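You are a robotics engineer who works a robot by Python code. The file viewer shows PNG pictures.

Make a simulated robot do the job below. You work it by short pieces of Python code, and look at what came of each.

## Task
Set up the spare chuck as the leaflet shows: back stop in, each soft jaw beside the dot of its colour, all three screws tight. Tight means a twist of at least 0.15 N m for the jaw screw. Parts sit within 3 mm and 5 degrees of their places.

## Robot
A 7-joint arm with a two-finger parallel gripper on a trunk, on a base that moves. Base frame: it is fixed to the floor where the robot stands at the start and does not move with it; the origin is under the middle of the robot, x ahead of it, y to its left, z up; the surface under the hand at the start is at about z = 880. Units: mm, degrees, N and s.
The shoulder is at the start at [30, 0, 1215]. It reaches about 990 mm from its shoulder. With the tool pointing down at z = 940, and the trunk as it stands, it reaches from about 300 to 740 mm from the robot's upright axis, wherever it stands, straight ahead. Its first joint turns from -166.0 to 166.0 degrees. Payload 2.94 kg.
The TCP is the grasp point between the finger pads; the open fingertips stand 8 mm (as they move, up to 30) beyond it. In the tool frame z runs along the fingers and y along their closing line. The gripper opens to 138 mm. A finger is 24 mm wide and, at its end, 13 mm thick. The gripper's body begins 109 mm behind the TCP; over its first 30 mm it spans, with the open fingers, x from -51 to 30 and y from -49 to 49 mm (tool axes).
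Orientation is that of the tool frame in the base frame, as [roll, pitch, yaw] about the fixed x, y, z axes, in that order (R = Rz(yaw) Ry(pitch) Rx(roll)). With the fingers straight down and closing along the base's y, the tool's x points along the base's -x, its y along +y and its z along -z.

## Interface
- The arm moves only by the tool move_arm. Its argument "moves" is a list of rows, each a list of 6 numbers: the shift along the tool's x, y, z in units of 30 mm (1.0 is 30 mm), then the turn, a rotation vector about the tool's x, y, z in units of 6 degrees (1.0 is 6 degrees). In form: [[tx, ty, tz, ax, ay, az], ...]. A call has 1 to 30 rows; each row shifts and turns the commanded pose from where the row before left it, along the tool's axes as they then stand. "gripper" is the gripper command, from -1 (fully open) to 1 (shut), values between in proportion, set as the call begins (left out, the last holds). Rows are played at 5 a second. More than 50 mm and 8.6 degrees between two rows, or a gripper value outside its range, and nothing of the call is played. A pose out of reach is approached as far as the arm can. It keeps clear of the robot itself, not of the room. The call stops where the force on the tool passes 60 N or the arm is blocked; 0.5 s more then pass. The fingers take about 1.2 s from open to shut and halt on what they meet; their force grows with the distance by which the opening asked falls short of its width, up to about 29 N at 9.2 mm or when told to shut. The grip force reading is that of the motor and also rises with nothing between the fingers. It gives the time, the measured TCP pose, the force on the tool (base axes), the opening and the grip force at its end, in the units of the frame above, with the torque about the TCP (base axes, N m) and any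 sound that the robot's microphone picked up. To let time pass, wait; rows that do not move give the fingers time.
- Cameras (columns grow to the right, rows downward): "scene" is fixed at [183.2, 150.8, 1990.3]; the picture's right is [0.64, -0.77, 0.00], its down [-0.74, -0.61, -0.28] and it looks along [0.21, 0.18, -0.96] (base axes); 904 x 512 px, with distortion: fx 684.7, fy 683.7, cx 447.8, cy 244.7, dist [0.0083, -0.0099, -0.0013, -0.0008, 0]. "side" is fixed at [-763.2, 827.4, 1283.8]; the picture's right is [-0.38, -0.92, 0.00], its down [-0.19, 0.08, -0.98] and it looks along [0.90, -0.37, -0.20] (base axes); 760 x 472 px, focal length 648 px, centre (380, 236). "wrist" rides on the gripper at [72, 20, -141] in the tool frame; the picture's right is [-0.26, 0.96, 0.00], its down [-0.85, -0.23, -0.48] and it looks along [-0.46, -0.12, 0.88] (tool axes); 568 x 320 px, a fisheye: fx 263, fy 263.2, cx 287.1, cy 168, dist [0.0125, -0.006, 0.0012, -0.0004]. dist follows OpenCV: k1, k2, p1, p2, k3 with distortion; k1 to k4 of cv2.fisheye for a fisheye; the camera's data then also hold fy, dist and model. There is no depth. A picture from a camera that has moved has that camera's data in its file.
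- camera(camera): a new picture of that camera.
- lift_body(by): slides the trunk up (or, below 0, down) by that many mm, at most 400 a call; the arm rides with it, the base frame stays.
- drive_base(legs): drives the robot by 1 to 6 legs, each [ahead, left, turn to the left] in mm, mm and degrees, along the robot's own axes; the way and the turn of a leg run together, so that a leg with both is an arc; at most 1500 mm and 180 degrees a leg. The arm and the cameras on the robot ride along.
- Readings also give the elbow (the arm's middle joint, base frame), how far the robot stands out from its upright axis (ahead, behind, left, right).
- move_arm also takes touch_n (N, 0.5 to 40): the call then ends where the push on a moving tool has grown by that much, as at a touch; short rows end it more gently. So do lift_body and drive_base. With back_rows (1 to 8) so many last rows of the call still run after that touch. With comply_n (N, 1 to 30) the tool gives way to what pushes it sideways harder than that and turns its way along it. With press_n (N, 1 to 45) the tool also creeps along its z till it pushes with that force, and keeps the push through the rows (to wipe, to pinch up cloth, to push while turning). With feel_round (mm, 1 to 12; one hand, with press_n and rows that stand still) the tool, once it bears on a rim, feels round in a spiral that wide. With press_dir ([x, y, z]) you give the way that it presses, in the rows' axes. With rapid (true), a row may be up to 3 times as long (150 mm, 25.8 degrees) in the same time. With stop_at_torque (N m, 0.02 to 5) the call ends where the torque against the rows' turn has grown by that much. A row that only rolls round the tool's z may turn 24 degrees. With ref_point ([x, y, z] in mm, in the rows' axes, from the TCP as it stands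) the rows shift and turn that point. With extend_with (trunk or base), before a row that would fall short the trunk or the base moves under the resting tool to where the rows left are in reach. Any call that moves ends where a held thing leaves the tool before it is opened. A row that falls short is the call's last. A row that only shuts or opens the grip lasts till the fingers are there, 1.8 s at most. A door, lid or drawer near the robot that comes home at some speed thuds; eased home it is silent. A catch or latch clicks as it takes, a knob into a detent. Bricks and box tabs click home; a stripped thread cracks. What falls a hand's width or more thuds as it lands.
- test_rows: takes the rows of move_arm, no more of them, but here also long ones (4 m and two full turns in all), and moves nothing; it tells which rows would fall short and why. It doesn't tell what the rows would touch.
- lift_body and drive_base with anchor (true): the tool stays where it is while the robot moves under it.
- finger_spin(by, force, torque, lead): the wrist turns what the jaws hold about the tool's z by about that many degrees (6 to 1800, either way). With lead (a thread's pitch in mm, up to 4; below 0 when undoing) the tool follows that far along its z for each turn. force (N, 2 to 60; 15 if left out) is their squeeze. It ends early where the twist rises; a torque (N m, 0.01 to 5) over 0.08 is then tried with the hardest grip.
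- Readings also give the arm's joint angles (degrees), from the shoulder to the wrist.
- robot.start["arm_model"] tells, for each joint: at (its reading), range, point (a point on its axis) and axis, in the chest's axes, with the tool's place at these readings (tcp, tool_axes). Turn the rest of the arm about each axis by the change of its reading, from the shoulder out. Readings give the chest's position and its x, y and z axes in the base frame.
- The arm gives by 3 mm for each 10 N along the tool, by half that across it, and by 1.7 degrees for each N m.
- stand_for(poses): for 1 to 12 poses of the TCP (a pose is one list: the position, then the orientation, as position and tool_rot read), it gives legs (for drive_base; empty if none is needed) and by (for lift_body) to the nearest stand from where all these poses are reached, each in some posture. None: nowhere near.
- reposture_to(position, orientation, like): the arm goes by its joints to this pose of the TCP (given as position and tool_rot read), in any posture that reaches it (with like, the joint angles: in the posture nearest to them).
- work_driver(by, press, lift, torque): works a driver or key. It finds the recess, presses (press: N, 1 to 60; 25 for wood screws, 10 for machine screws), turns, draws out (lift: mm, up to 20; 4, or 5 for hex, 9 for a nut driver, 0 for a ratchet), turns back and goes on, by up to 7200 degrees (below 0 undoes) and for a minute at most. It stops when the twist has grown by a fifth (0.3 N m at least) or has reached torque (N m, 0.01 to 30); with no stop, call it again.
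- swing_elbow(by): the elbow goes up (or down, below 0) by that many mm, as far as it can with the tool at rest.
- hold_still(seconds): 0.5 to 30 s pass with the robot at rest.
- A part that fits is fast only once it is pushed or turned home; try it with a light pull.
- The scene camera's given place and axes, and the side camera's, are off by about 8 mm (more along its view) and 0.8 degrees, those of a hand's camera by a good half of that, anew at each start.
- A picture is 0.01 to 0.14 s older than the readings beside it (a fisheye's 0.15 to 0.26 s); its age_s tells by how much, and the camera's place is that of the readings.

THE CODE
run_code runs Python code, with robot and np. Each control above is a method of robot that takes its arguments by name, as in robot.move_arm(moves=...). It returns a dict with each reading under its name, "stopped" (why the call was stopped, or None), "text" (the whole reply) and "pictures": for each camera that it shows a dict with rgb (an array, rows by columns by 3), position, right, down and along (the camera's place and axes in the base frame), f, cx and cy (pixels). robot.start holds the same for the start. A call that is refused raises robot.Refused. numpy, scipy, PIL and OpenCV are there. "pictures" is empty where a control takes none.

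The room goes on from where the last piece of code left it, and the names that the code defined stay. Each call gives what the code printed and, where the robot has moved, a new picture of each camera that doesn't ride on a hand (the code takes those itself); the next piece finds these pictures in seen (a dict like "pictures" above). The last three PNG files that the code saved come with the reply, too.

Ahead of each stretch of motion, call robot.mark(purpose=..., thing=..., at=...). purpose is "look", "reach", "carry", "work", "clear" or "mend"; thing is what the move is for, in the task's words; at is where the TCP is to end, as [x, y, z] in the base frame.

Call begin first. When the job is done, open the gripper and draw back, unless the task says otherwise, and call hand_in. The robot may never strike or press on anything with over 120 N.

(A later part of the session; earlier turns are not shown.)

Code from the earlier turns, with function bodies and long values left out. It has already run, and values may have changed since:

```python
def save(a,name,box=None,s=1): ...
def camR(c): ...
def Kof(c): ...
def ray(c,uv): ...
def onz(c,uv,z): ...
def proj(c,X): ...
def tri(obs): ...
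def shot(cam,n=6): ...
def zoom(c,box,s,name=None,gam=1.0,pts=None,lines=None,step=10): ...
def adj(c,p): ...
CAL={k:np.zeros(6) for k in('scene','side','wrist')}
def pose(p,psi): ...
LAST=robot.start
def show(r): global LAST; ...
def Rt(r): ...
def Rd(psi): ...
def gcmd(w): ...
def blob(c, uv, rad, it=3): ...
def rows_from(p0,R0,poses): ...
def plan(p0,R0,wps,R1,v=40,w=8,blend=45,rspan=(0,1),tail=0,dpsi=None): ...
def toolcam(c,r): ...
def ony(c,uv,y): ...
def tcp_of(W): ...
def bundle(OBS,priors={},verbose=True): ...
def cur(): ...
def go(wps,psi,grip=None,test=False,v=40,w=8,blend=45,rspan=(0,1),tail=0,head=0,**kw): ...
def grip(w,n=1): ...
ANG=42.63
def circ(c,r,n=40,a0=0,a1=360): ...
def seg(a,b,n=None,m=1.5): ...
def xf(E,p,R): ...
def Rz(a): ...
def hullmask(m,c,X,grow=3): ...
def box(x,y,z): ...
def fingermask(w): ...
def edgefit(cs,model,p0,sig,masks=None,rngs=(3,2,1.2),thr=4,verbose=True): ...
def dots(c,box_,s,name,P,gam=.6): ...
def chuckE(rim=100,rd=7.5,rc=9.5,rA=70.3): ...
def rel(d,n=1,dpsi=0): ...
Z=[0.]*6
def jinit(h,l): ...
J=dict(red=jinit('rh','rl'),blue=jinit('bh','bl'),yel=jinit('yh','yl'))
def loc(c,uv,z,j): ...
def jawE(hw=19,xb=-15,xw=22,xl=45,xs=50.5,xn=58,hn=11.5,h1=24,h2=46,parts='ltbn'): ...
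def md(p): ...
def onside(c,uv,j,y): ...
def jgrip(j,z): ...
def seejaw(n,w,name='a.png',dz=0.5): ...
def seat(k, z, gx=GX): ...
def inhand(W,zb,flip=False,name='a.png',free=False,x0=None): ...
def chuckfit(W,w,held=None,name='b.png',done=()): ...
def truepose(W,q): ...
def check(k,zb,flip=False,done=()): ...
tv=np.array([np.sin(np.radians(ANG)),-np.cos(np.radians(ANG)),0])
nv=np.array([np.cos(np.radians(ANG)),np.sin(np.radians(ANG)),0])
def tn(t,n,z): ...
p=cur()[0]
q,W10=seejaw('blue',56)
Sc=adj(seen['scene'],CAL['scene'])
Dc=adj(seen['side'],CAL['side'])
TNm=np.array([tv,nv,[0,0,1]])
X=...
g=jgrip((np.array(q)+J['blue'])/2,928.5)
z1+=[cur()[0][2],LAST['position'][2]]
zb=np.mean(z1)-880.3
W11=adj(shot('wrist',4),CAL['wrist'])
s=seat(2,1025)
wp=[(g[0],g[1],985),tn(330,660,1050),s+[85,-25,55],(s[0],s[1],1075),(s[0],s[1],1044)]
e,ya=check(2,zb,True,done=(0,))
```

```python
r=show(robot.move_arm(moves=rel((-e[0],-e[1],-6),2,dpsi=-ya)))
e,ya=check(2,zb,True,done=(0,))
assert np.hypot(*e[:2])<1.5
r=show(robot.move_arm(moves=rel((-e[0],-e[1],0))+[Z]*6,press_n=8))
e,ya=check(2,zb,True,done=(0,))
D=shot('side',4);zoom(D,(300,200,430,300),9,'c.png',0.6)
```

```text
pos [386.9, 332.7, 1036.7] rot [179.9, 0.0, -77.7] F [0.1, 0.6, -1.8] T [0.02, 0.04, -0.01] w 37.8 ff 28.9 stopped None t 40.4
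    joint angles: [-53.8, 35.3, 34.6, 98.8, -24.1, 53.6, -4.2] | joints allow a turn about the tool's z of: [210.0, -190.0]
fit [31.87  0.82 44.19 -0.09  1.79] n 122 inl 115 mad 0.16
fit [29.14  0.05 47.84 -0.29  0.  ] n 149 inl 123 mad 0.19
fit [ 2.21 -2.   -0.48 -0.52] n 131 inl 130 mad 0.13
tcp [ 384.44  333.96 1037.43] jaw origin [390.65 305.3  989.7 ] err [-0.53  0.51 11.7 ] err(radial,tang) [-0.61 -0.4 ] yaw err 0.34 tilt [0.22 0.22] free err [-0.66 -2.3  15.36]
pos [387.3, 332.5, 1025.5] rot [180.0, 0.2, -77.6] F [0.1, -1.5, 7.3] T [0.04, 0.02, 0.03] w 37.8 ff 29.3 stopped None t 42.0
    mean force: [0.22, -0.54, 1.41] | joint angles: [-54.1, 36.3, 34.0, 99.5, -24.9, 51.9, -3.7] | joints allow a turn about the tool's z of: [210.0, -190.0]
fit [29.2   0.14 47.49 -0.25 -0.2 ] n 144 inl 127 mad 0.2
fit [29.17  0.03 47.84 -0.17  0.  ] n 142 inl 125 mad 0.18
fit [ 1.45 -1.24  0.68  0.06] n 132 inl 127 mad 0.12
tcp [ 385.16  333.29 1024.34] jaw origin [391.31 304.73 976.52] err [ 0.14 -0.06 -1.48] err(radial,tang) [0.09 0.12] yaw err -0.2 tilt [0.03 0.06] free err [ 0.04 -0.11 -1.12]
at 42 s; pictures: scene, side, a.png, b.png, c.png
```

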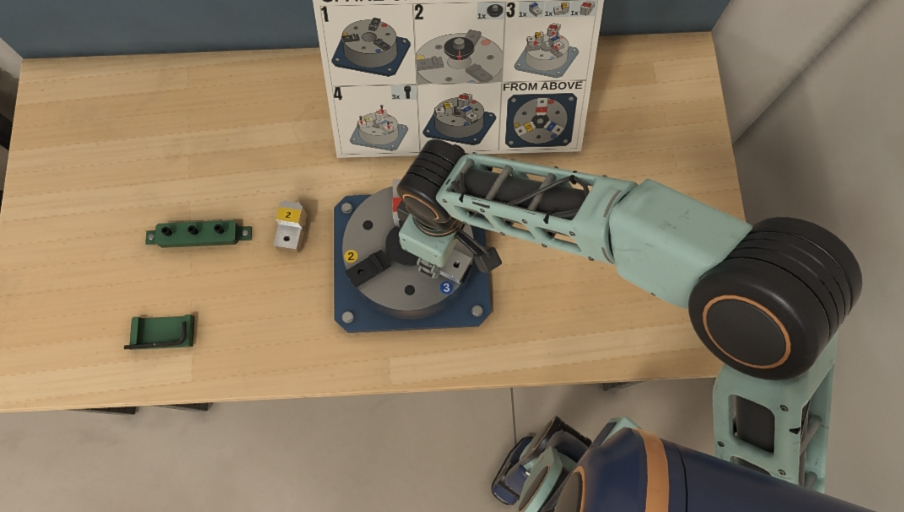

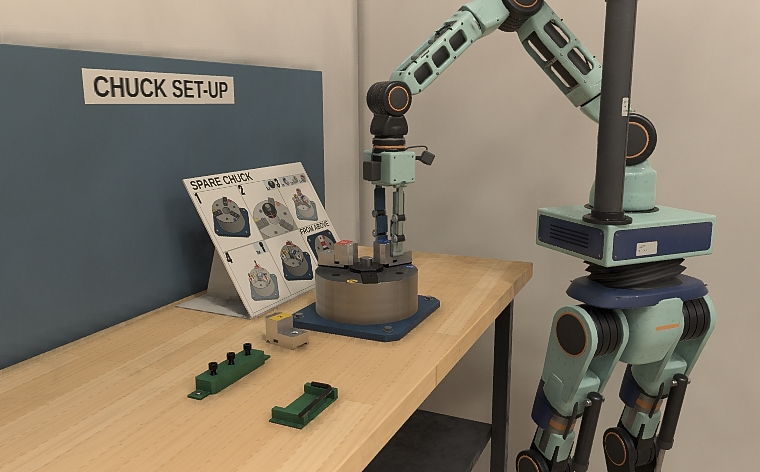

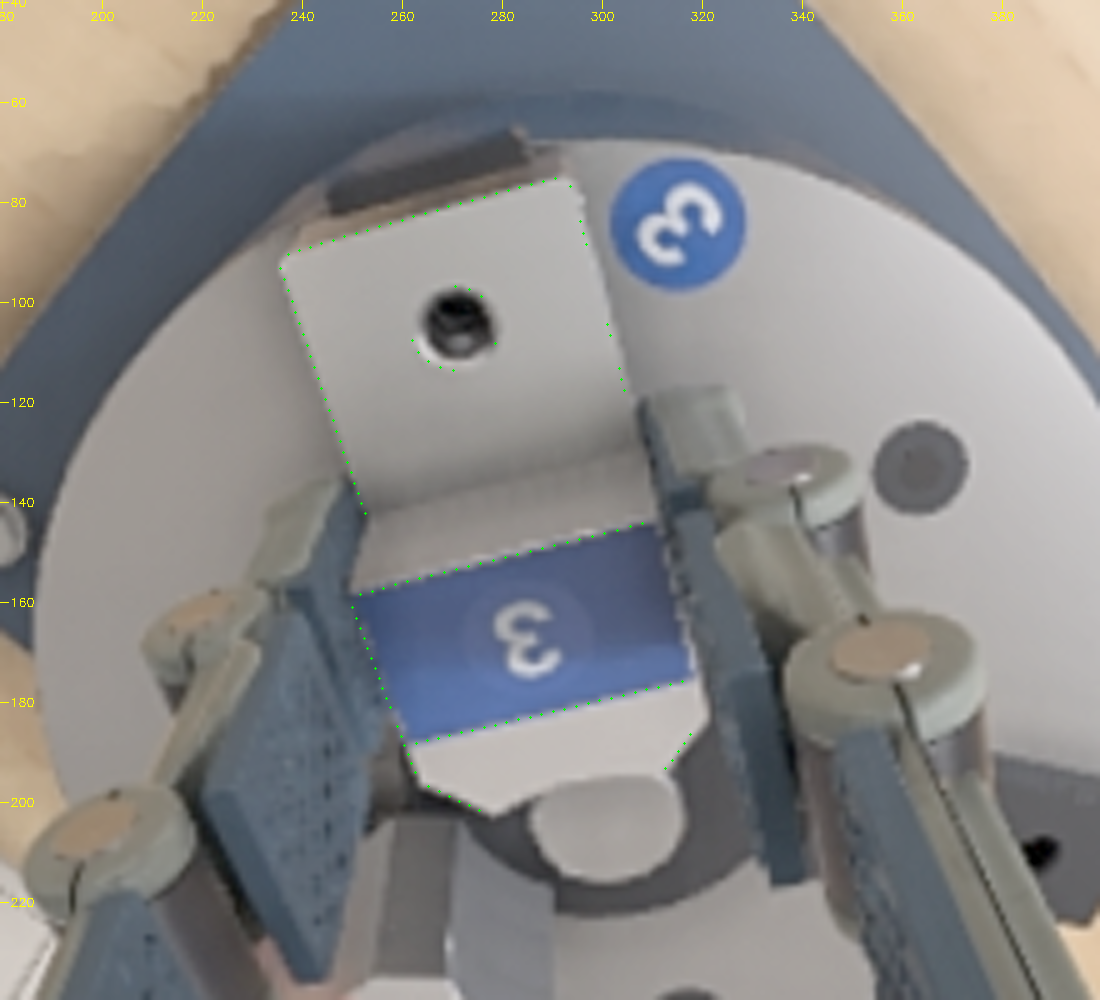

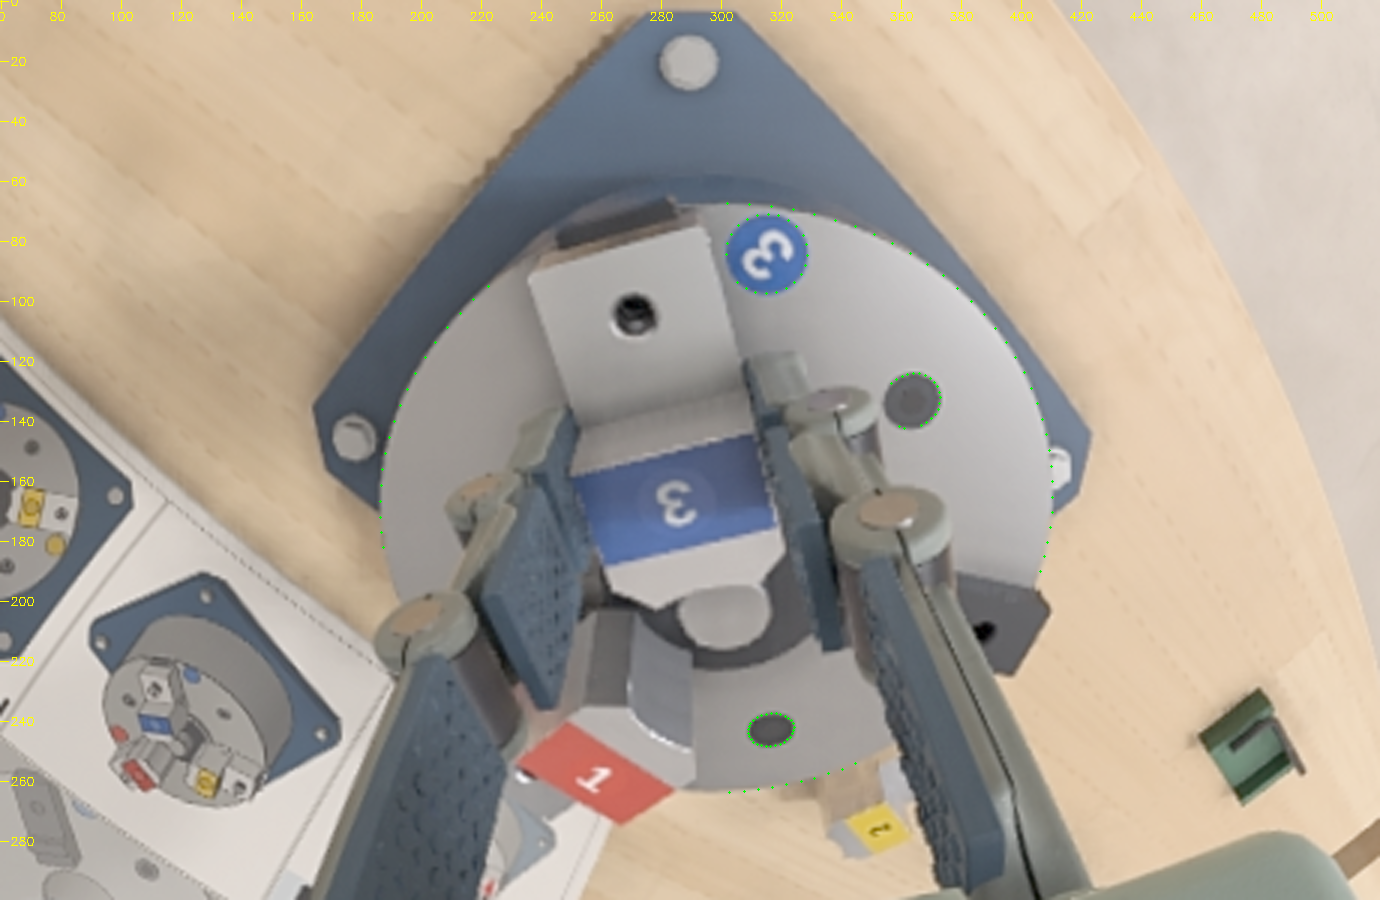

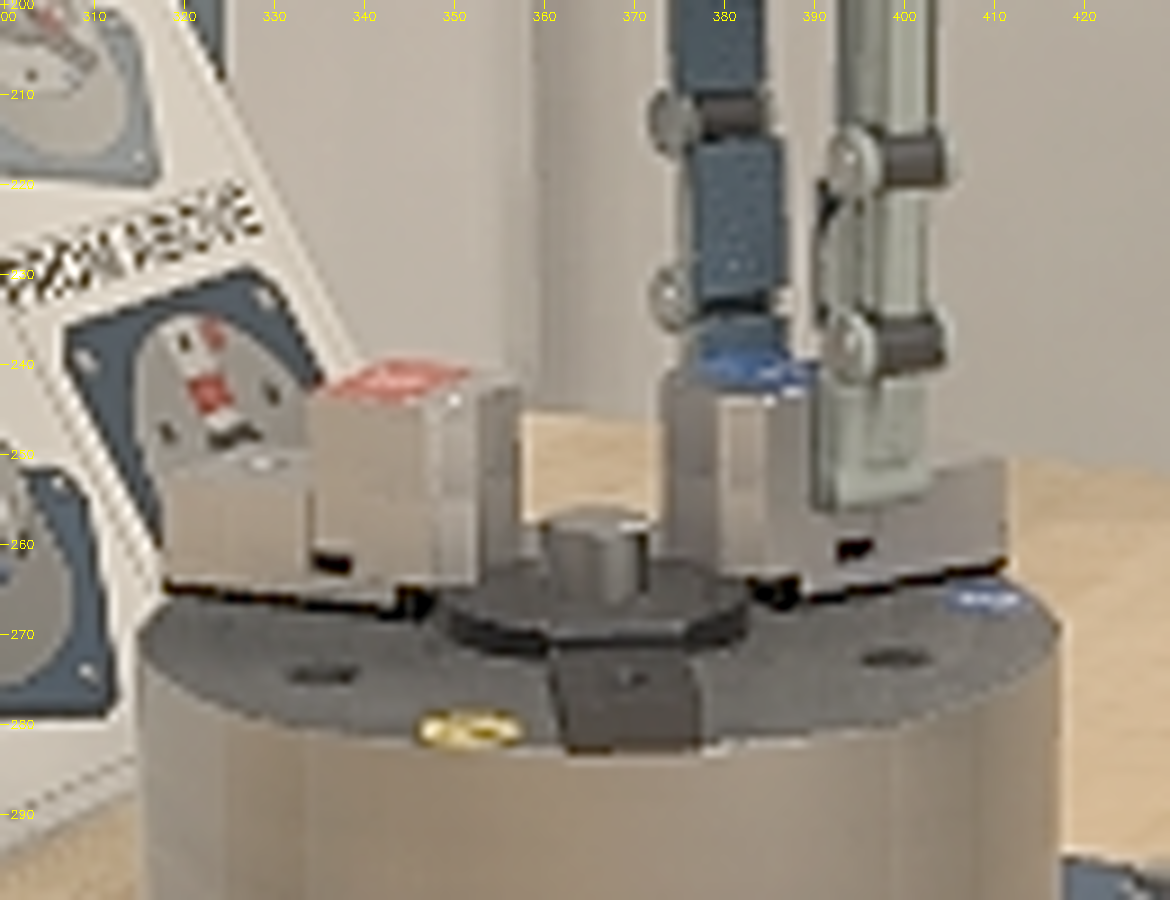

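```python
robot.mark(purpose='clear',thing='blue soft jaw',at=[s[0],s[1],1090])
grip(56)
p=cur()[0]
go([(p[0],p[1],1095)],ANG+240)
g=jgrip(J['yel'],928)
robot.mark(purpose='reach',thing='yellow soft jaw',at=g.tolist())
r=show(robot.drive_base(legs=[[-194,208,0]]));print(r['robot x, y, heading'])
wp=[(g[0],g[1],1030),(g[0],g[1],980)]
go(wp,J['yel'][2]+180,test=True,rspan=(0,.92))
go(wp,J['yel'][2]+180,rspan=(0,.92))
q,W12=seejaw('yel',56)
print(J['yel'])
zoom(W12,(0,0,568,320),3,'b.png',.6,step=20)
```

```text
pos [387.3, 332.7, 1025.7] rot [180.0, 0.1, -77.6] F [0.4, -0.3, -0.8] T [0.02, -0.02, -0.02] w 55.6 ff 0.0 stopped None t 43.5
    mean force: [0.11, -0.17, -0.25] | joint angles: [-54.0, 36.1, 34.0, 99.6, -24.8, 51.9, -3.8] | joints allow a turn about the tool's z of: [210.0, -190.0]
pos [387.2, 330.8, 1092.9] rot [-180.0, 0.2, -77.1] F [0.2, -0.2, 0.6] T [-0.05, -0.04, -0.01] w 55.6 ff 0.1 stopped None t 44.3
    joint angles: [-51.9, 30.5, 37.0, 96.5, -20.7, 59.9, -7.2] | joints allow a turn about the tool's z of: [200.0, -190.0]
    cam-tcp [ 386.73  330.84 1091.62] err [ 0.08 -1.43 -3.38] rot err [ 0.08 -0.12  0.04]
pos [195.6, 537.6, 1092.0] rot [-179.9, 0.0, -77.4] F [0.1, -0.4, -0.4] T [0.01, -0.01, 0.0] w 55.6 ff 0.1 stopped None t 46.9
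    joint angles: [-51.9, 30.6, 37.0, 96.3, -20.8, 59.9, -7.2]
[67.8, 42.6, -0.0]
13 every row is in reach
pos [291.8, 574.2, 979.2] rot [-179.8, 0.1, -149.4] F [0.4, -0.2, -0.1] T [0.0, 0.02, -0.03] w 55.6 ff 0.1 stopped None t 49.7
    joint angles: [-60.2, 45.0, 15.3, 86.1, -14.1, 50.9, 49.3] | joints allow a turn about the tool's z of: [160.0, -250.0]
    cam-tcp [291.02 574.35 979.28] err [-1.49 -0.55 -0.72] rot err [ 0.01  0.02 -0.11]
fit [268.65 560.41  30.87] n 167 inl 148 mad 0.26
[np.float64(267.59582472107456), np.float64(560.0426985940139), np.float64(30.80788392988423)]
at 50 s; pictures: scene, side, a.png, b.png
```

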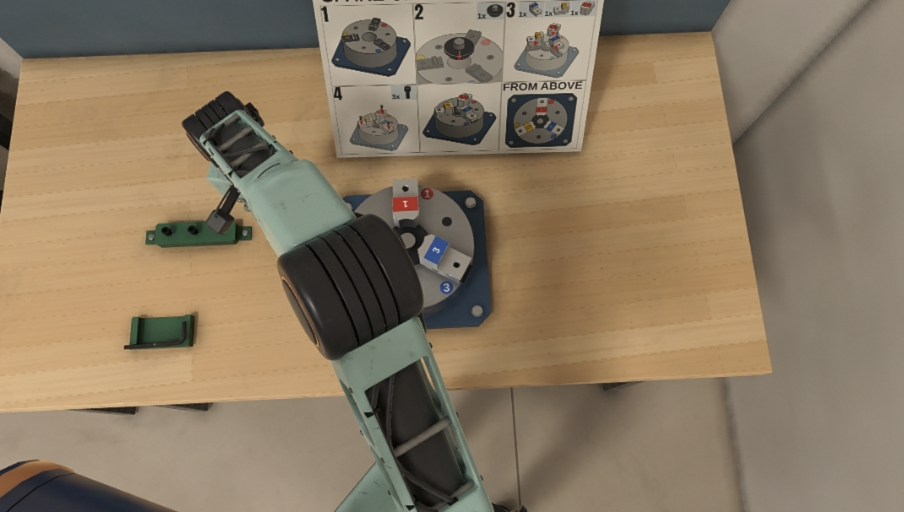

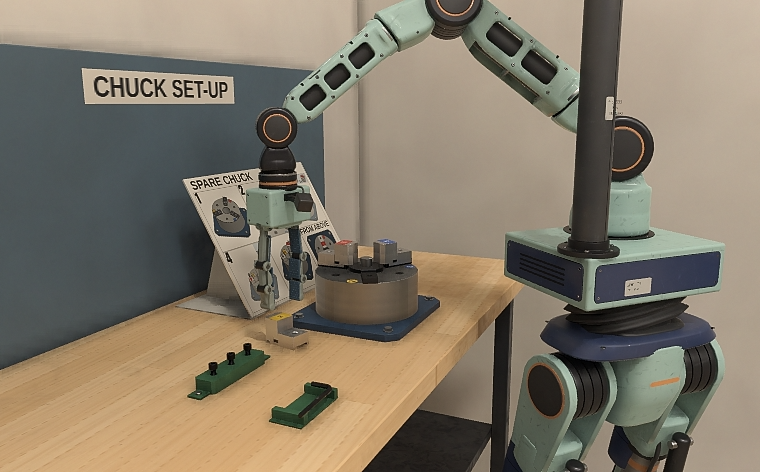

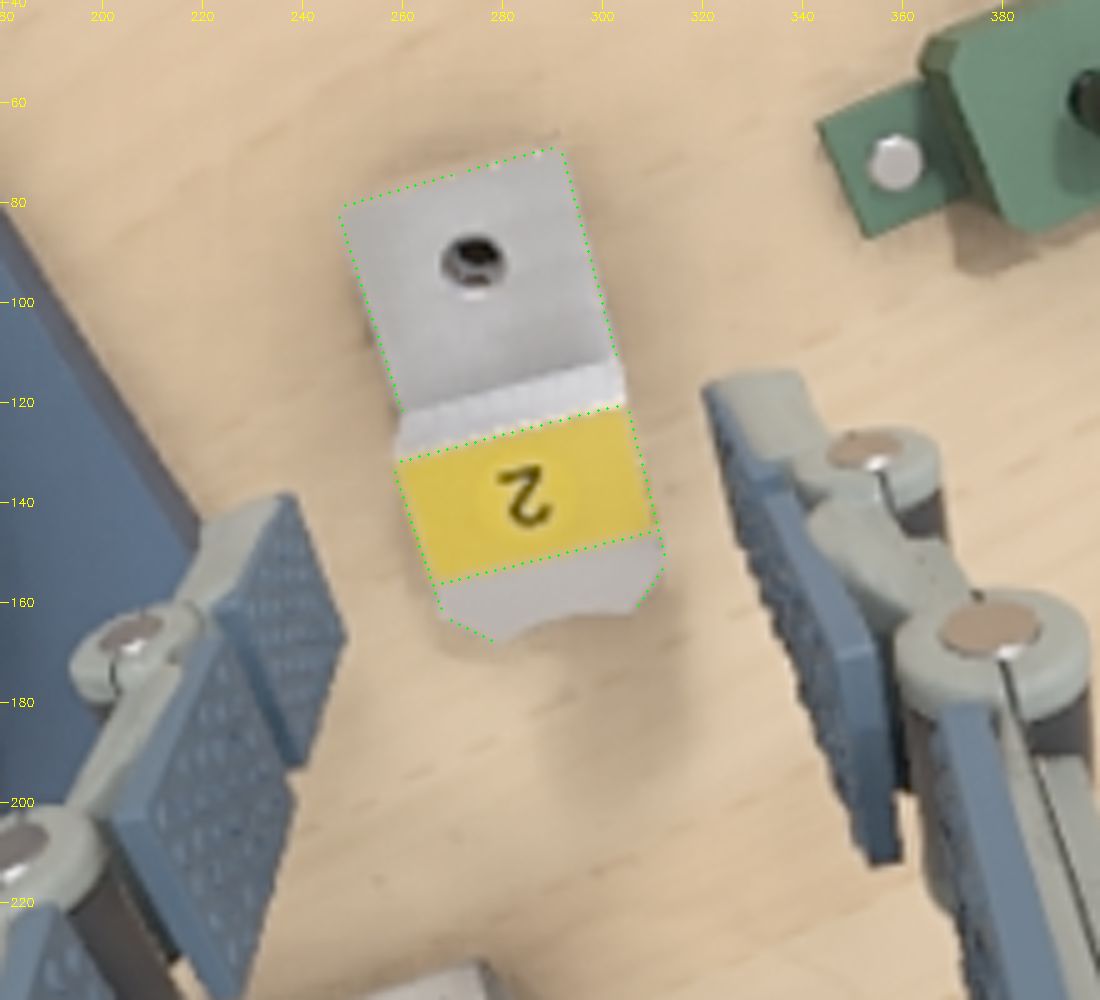

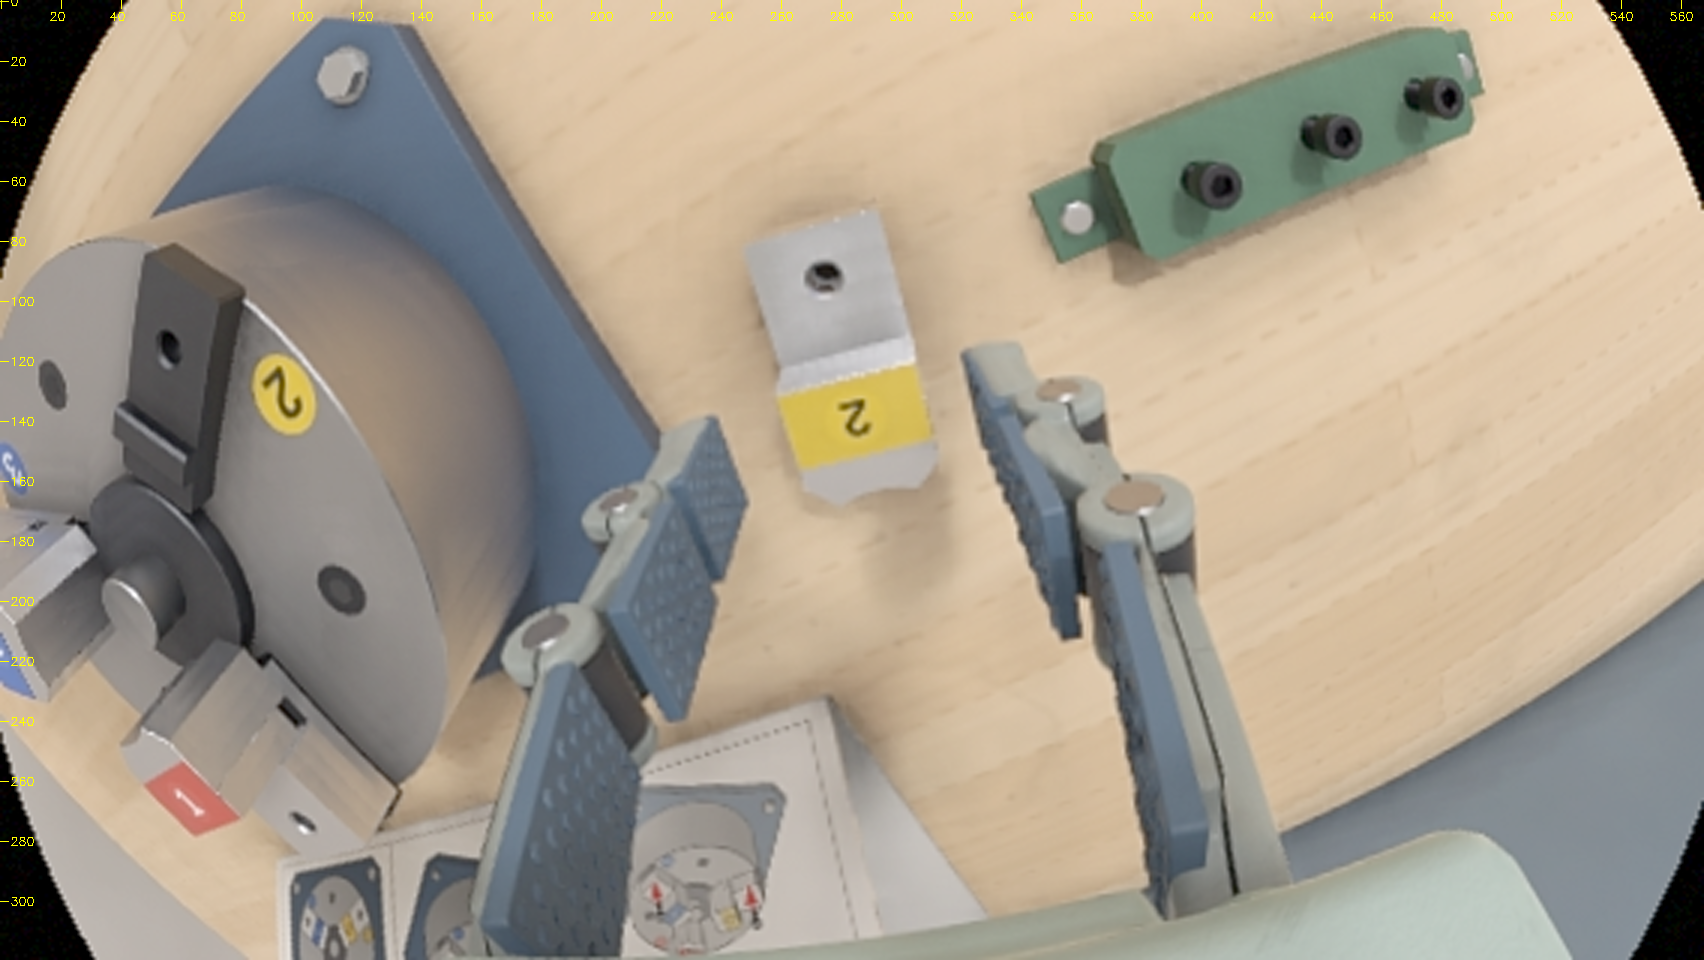

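```python
g=jgrip(q,928.3)
go([g],210.85,v=20)
z1=[cur()[0][2],LAST['position'][2]]
grip(0)
z1+=[cur()[0][2],LAST['position'][2]];zb=np.mean(z1)-880.0;print(zb)
W13=adj(shot('wrist',6),CAL['wrist']);inhand(W13,zb,True,free=True)
assert 36<LAST['gripper_width']<40
s=seat(1,1025)
robot.mark(purpose='carry',thing='yellow soft jaw',at=s.tolist())
wp=[(g[0],g[1],1062),s+[-25,55,50],(s[0],s[1],1072),(s[0],s[1],1040)]
go(wp,ANG+120,test=True,rspan=(.1,.85))
go(wp,ANG+120,rspan=(.1,.85))
e,ya=check(1,zb,True,done=(0,2))
zoom(W13,(360,0,568,130),7,'c.png',.5)
```

```text
pos [294.3, 573.5, 929.2] rot [-179.9, 0.1, -149.2] F [-0.1, 0.3, -0.7] T [0.04, 0.05, 0.03] w 55.6 ff 0.1 stopped None t 51.0
    joint angles: [-60.8, 50.1, 14.0, 85.9, -15.2, 46.0, 49.7] | joints allow a turn about the tool's z of: [170.0, -250.0]
    cam-tcp [293.93 575.35 929.8 ] err [0.38 0.06 1.5 ] rot err [-0.11 -0.03 -0.14]
pos [294.3, 573.6, 929.4] rot [-179.8, 0.1, -149.2] F [-0.1, -0.3, 0.5] T [0.0, 0.05, 0.04] w 38.0 ff 28.7 stopped None t 52.0
    mean force: [0.02, -0.19, 0.32] | joint angles: [-60.9, 50.1, 14.0, 85.8, -15.2, 46.0, 49.7] | joints allow a turn about the tool's z of: [170.0, -250.0]
49.578634175783804
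fit [33.27  1.36 42.85  0.02  2.47] n 148 inl 127 mad 0.25
11 every row is in reach
pos [324.5, 400.5, 1038.2] rot [179.9, 0.1, 163.1] F [-0.5, -0.5, -2.4] T [0.02, 0.0, -0.03] w 38.0 ff 28.7 stopped None t 54.6
    joint angles: [-53.9, 20.1, 4.8, 116.6, -2.3, 43.2, 76.9] | joints allow a turn about the tool's z of: [130.0, -300.0]
    cam-tcp [ 324.08  400.01 1038.76] err [ 1.66 -0.88 -1.24] rot err [0.14 0.04 0.34]
fit [31.58  0.98 45.02  0.09  1.32] n 127 inl 123 mad 0.13
fit [28.7  -0.12 49.58  0.01  0.  ] n 134 inl 116 mad 0.24
fit [ 1.34  0.46 -1.63 -0.21] n 126 inl 122 mad 0.18
tcp [ 322.69  399.36 1040.39] jaw origin [295.14 407.66 990.85] err [ 0.39 -1.88 12.85] err(radial,tang) [-0.93  1.67] yaw err 0.54 tilt [0.12 0.08] free err [-2.05 -0.   17.42]
at 55 s; pictures: scene, side, a.png, b.png, c.png
```

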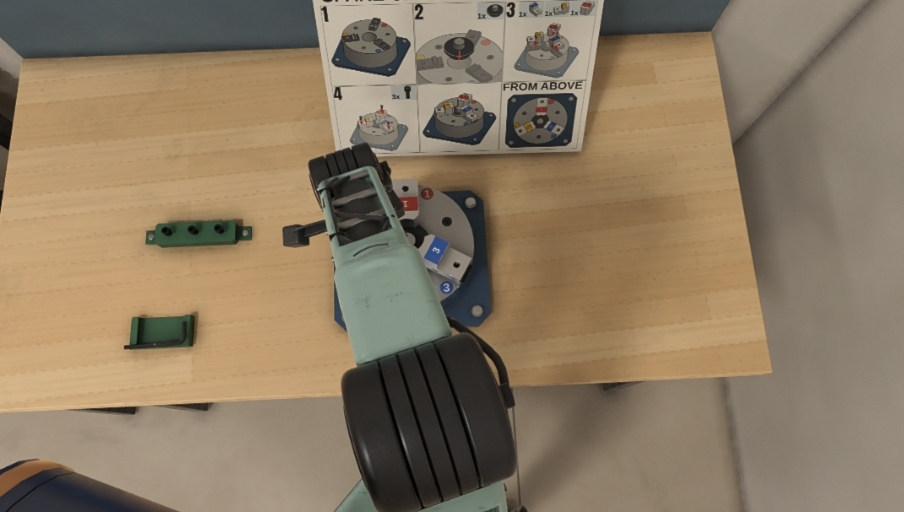

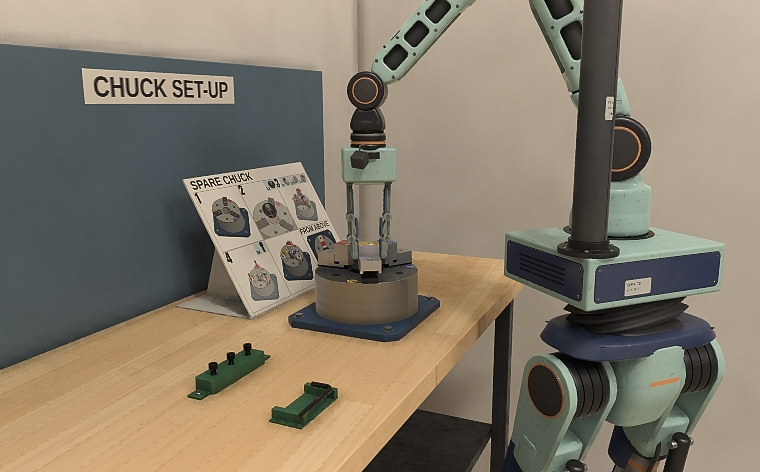

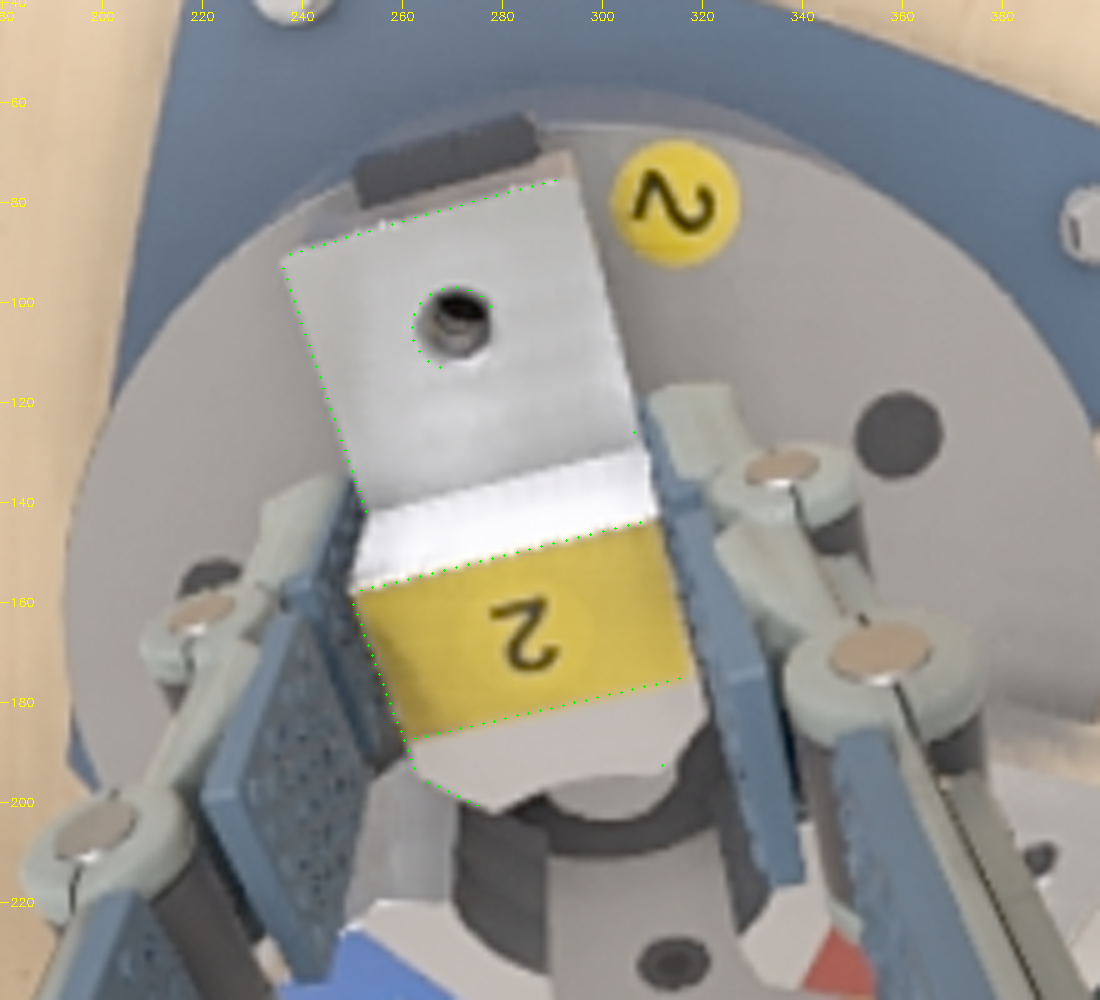

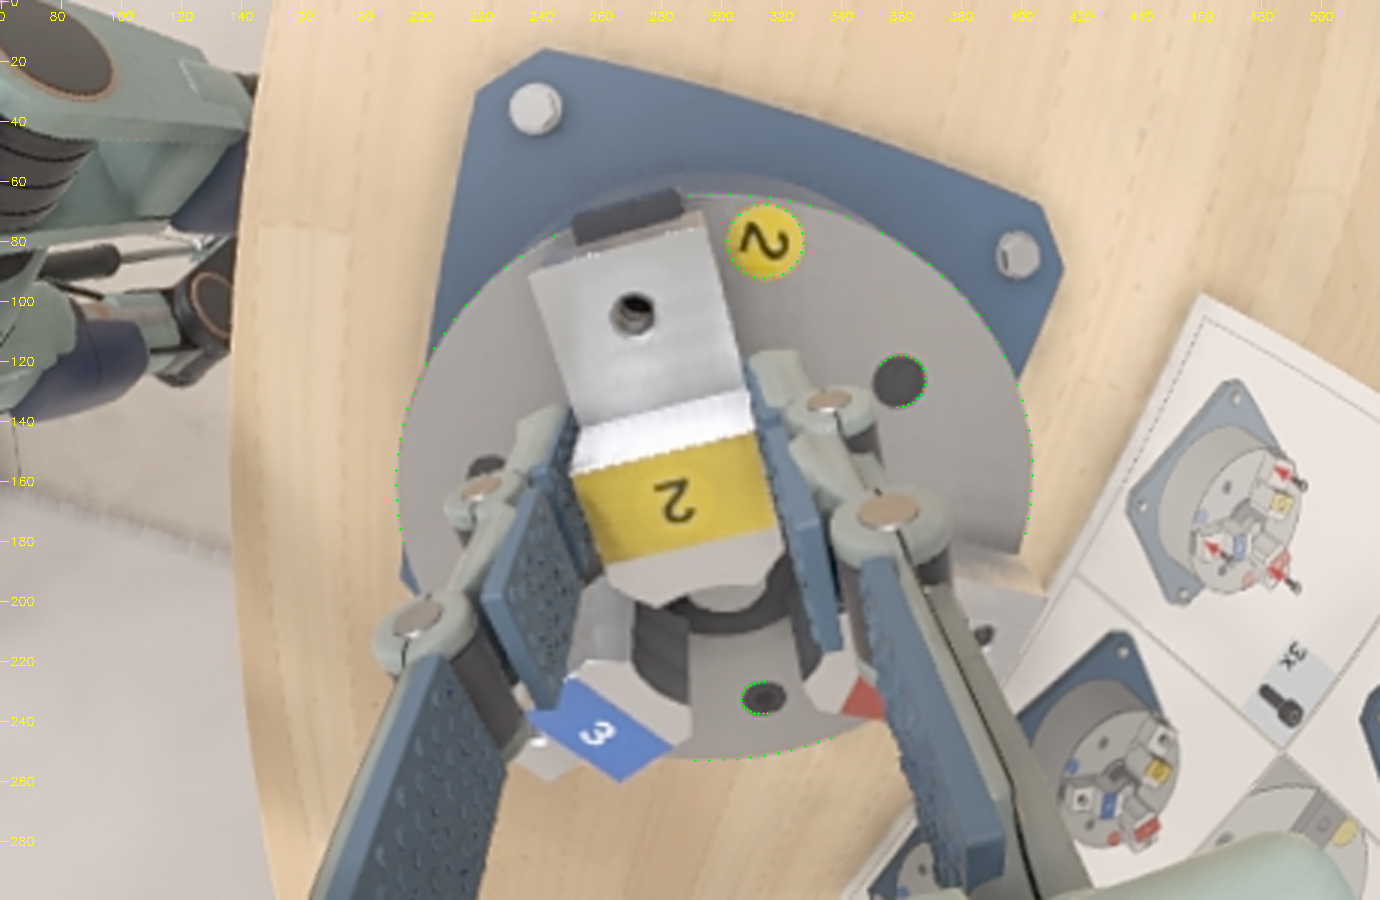

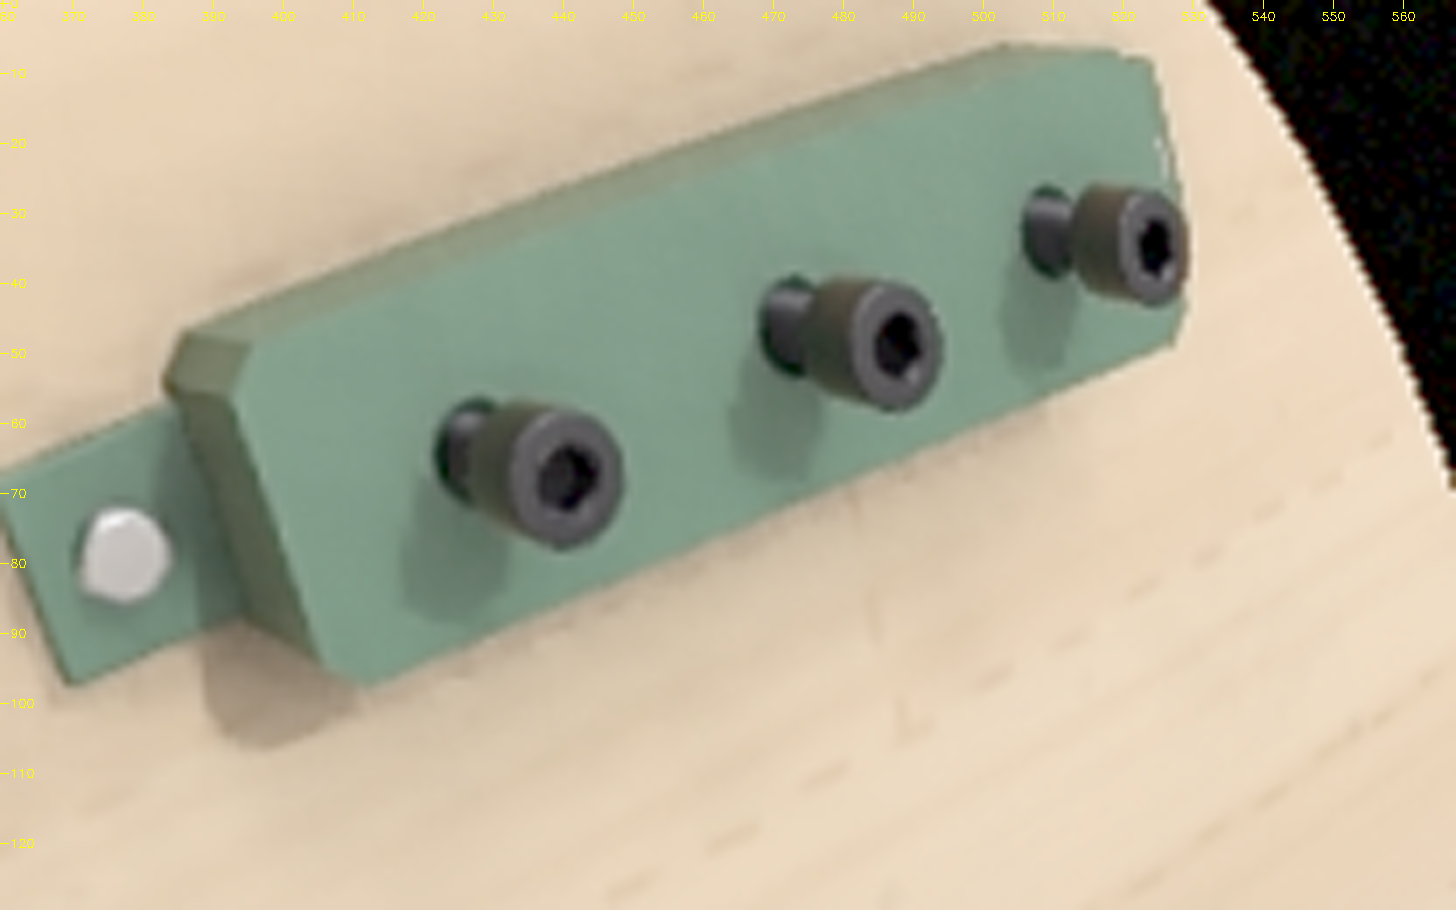

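```python
zb=48.6
e,ya=check(1,zb,True,done=(0,2))
r=show(robot.move_arm(moves=rel((-e[0],-e[1],-3),1,dpsi=-ya)))
e,ya=check(1,zb,True,done=(0,2))
assert np.hypot(*e[:2])<1.5
r=show(robot.move_arm(moves=rel((-e[0],-e[1],0))+[Z]*6,press_n=8))
e,ya=check(1,zb,True,done=(0,2))
D=shot('side',4);zoom(D,(300,200,430,300),9,'c.png',0.6)
```

```text
fit [31.62  0.98 45.01  0.08  1.37] n 127 inl 121 mad 0.16
fit [29.07  0.22 48.6   0.04  0.  ] n 146 inl 120 mad 0.21
fit [ 1.35  0.47 -1.62 -0.21] n 126 inl 123 mad 0.18
tcp [ 322.67  399.35 1040.38] jaw origin [294.88 408.09 991.82] err [ 0.13 -1.45 13.82] err(radial,tang) [-0.56  1.34] yaw err 0.51 tilt [0.12 0.08] free err [-2.09  0.   17.41]
pos [324.5, 401.4, 1034.4] rot [179.9, -0.1, 162.5] F [0.4, -0.7, -1.0] T [-0.05, 0.01, 0.02] w 38.0 ff 29.1 stopped None t 55.0
    joint angles: [-54.2, 20.6, 4.7, 116.4, -2.3, 43.0, 77.6] | joints allow a turn about the tool's z of: [130.0, -300.0]
fit [28.99  0.29 48.31 -0.07 -0.41] n 148 inl 120 mad 0.22
fit [29.08  0.16 48.6  -0.01  0.  ] n 141 inl 121 mad 0.2
fit [ 2.32  2.97 -1.29 -0.14] n 119 inl 113 mad 0.18
tcp [ 322.71  399.41 1036.5 ] jaw origin [294.99 408.31 987.93] err [ 0.24 -1.23  9.93] err(radial,tang) [-0.59  1.11] yaw err -0.0 tilt [0.06 0.05] free err [ 0.36 -1.13 10.21]
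pos [323.2, 401.6, 1027.2] rot [-179.7, 0.1, 162.7] F [-0.4, -3.7, 5.7] T [-0.17, -0.05, 0.14] w 38.0 ff 28.7 stopped None t 56.6
    mean force: [-0.37, -2.74, -0.07] | joint angles: [-54.4, 21.9, 4.6, 116.5, -2.7, 41.9, 77.7] | joints allow a turn about the tool's z of: [130.0, -300.0]
fit [28.94  0.42 48.16  0.09 -0.58] n 151 inl 126 mad 0.24
fit [29.05  0.19 48.6   0.12  0.  ] n 145 inl 117 mad 0.21
fit [ 2.21  0.89  0.88 -0.13] n 114 inl 110 mad 0.17
tcp [ 322.24  400.68 1024.79] jaw origin [294.5  409.42 976.21] err [-0.24 -0.12 -1.79] err(radial,tang) [0.2  0.19] yaw err 0.07 tilt [-0.04  0.03] free err [-0.07  0.07 -1.36]
at 57 s; pictures: scene, side, a.png, b.png, c.png
```

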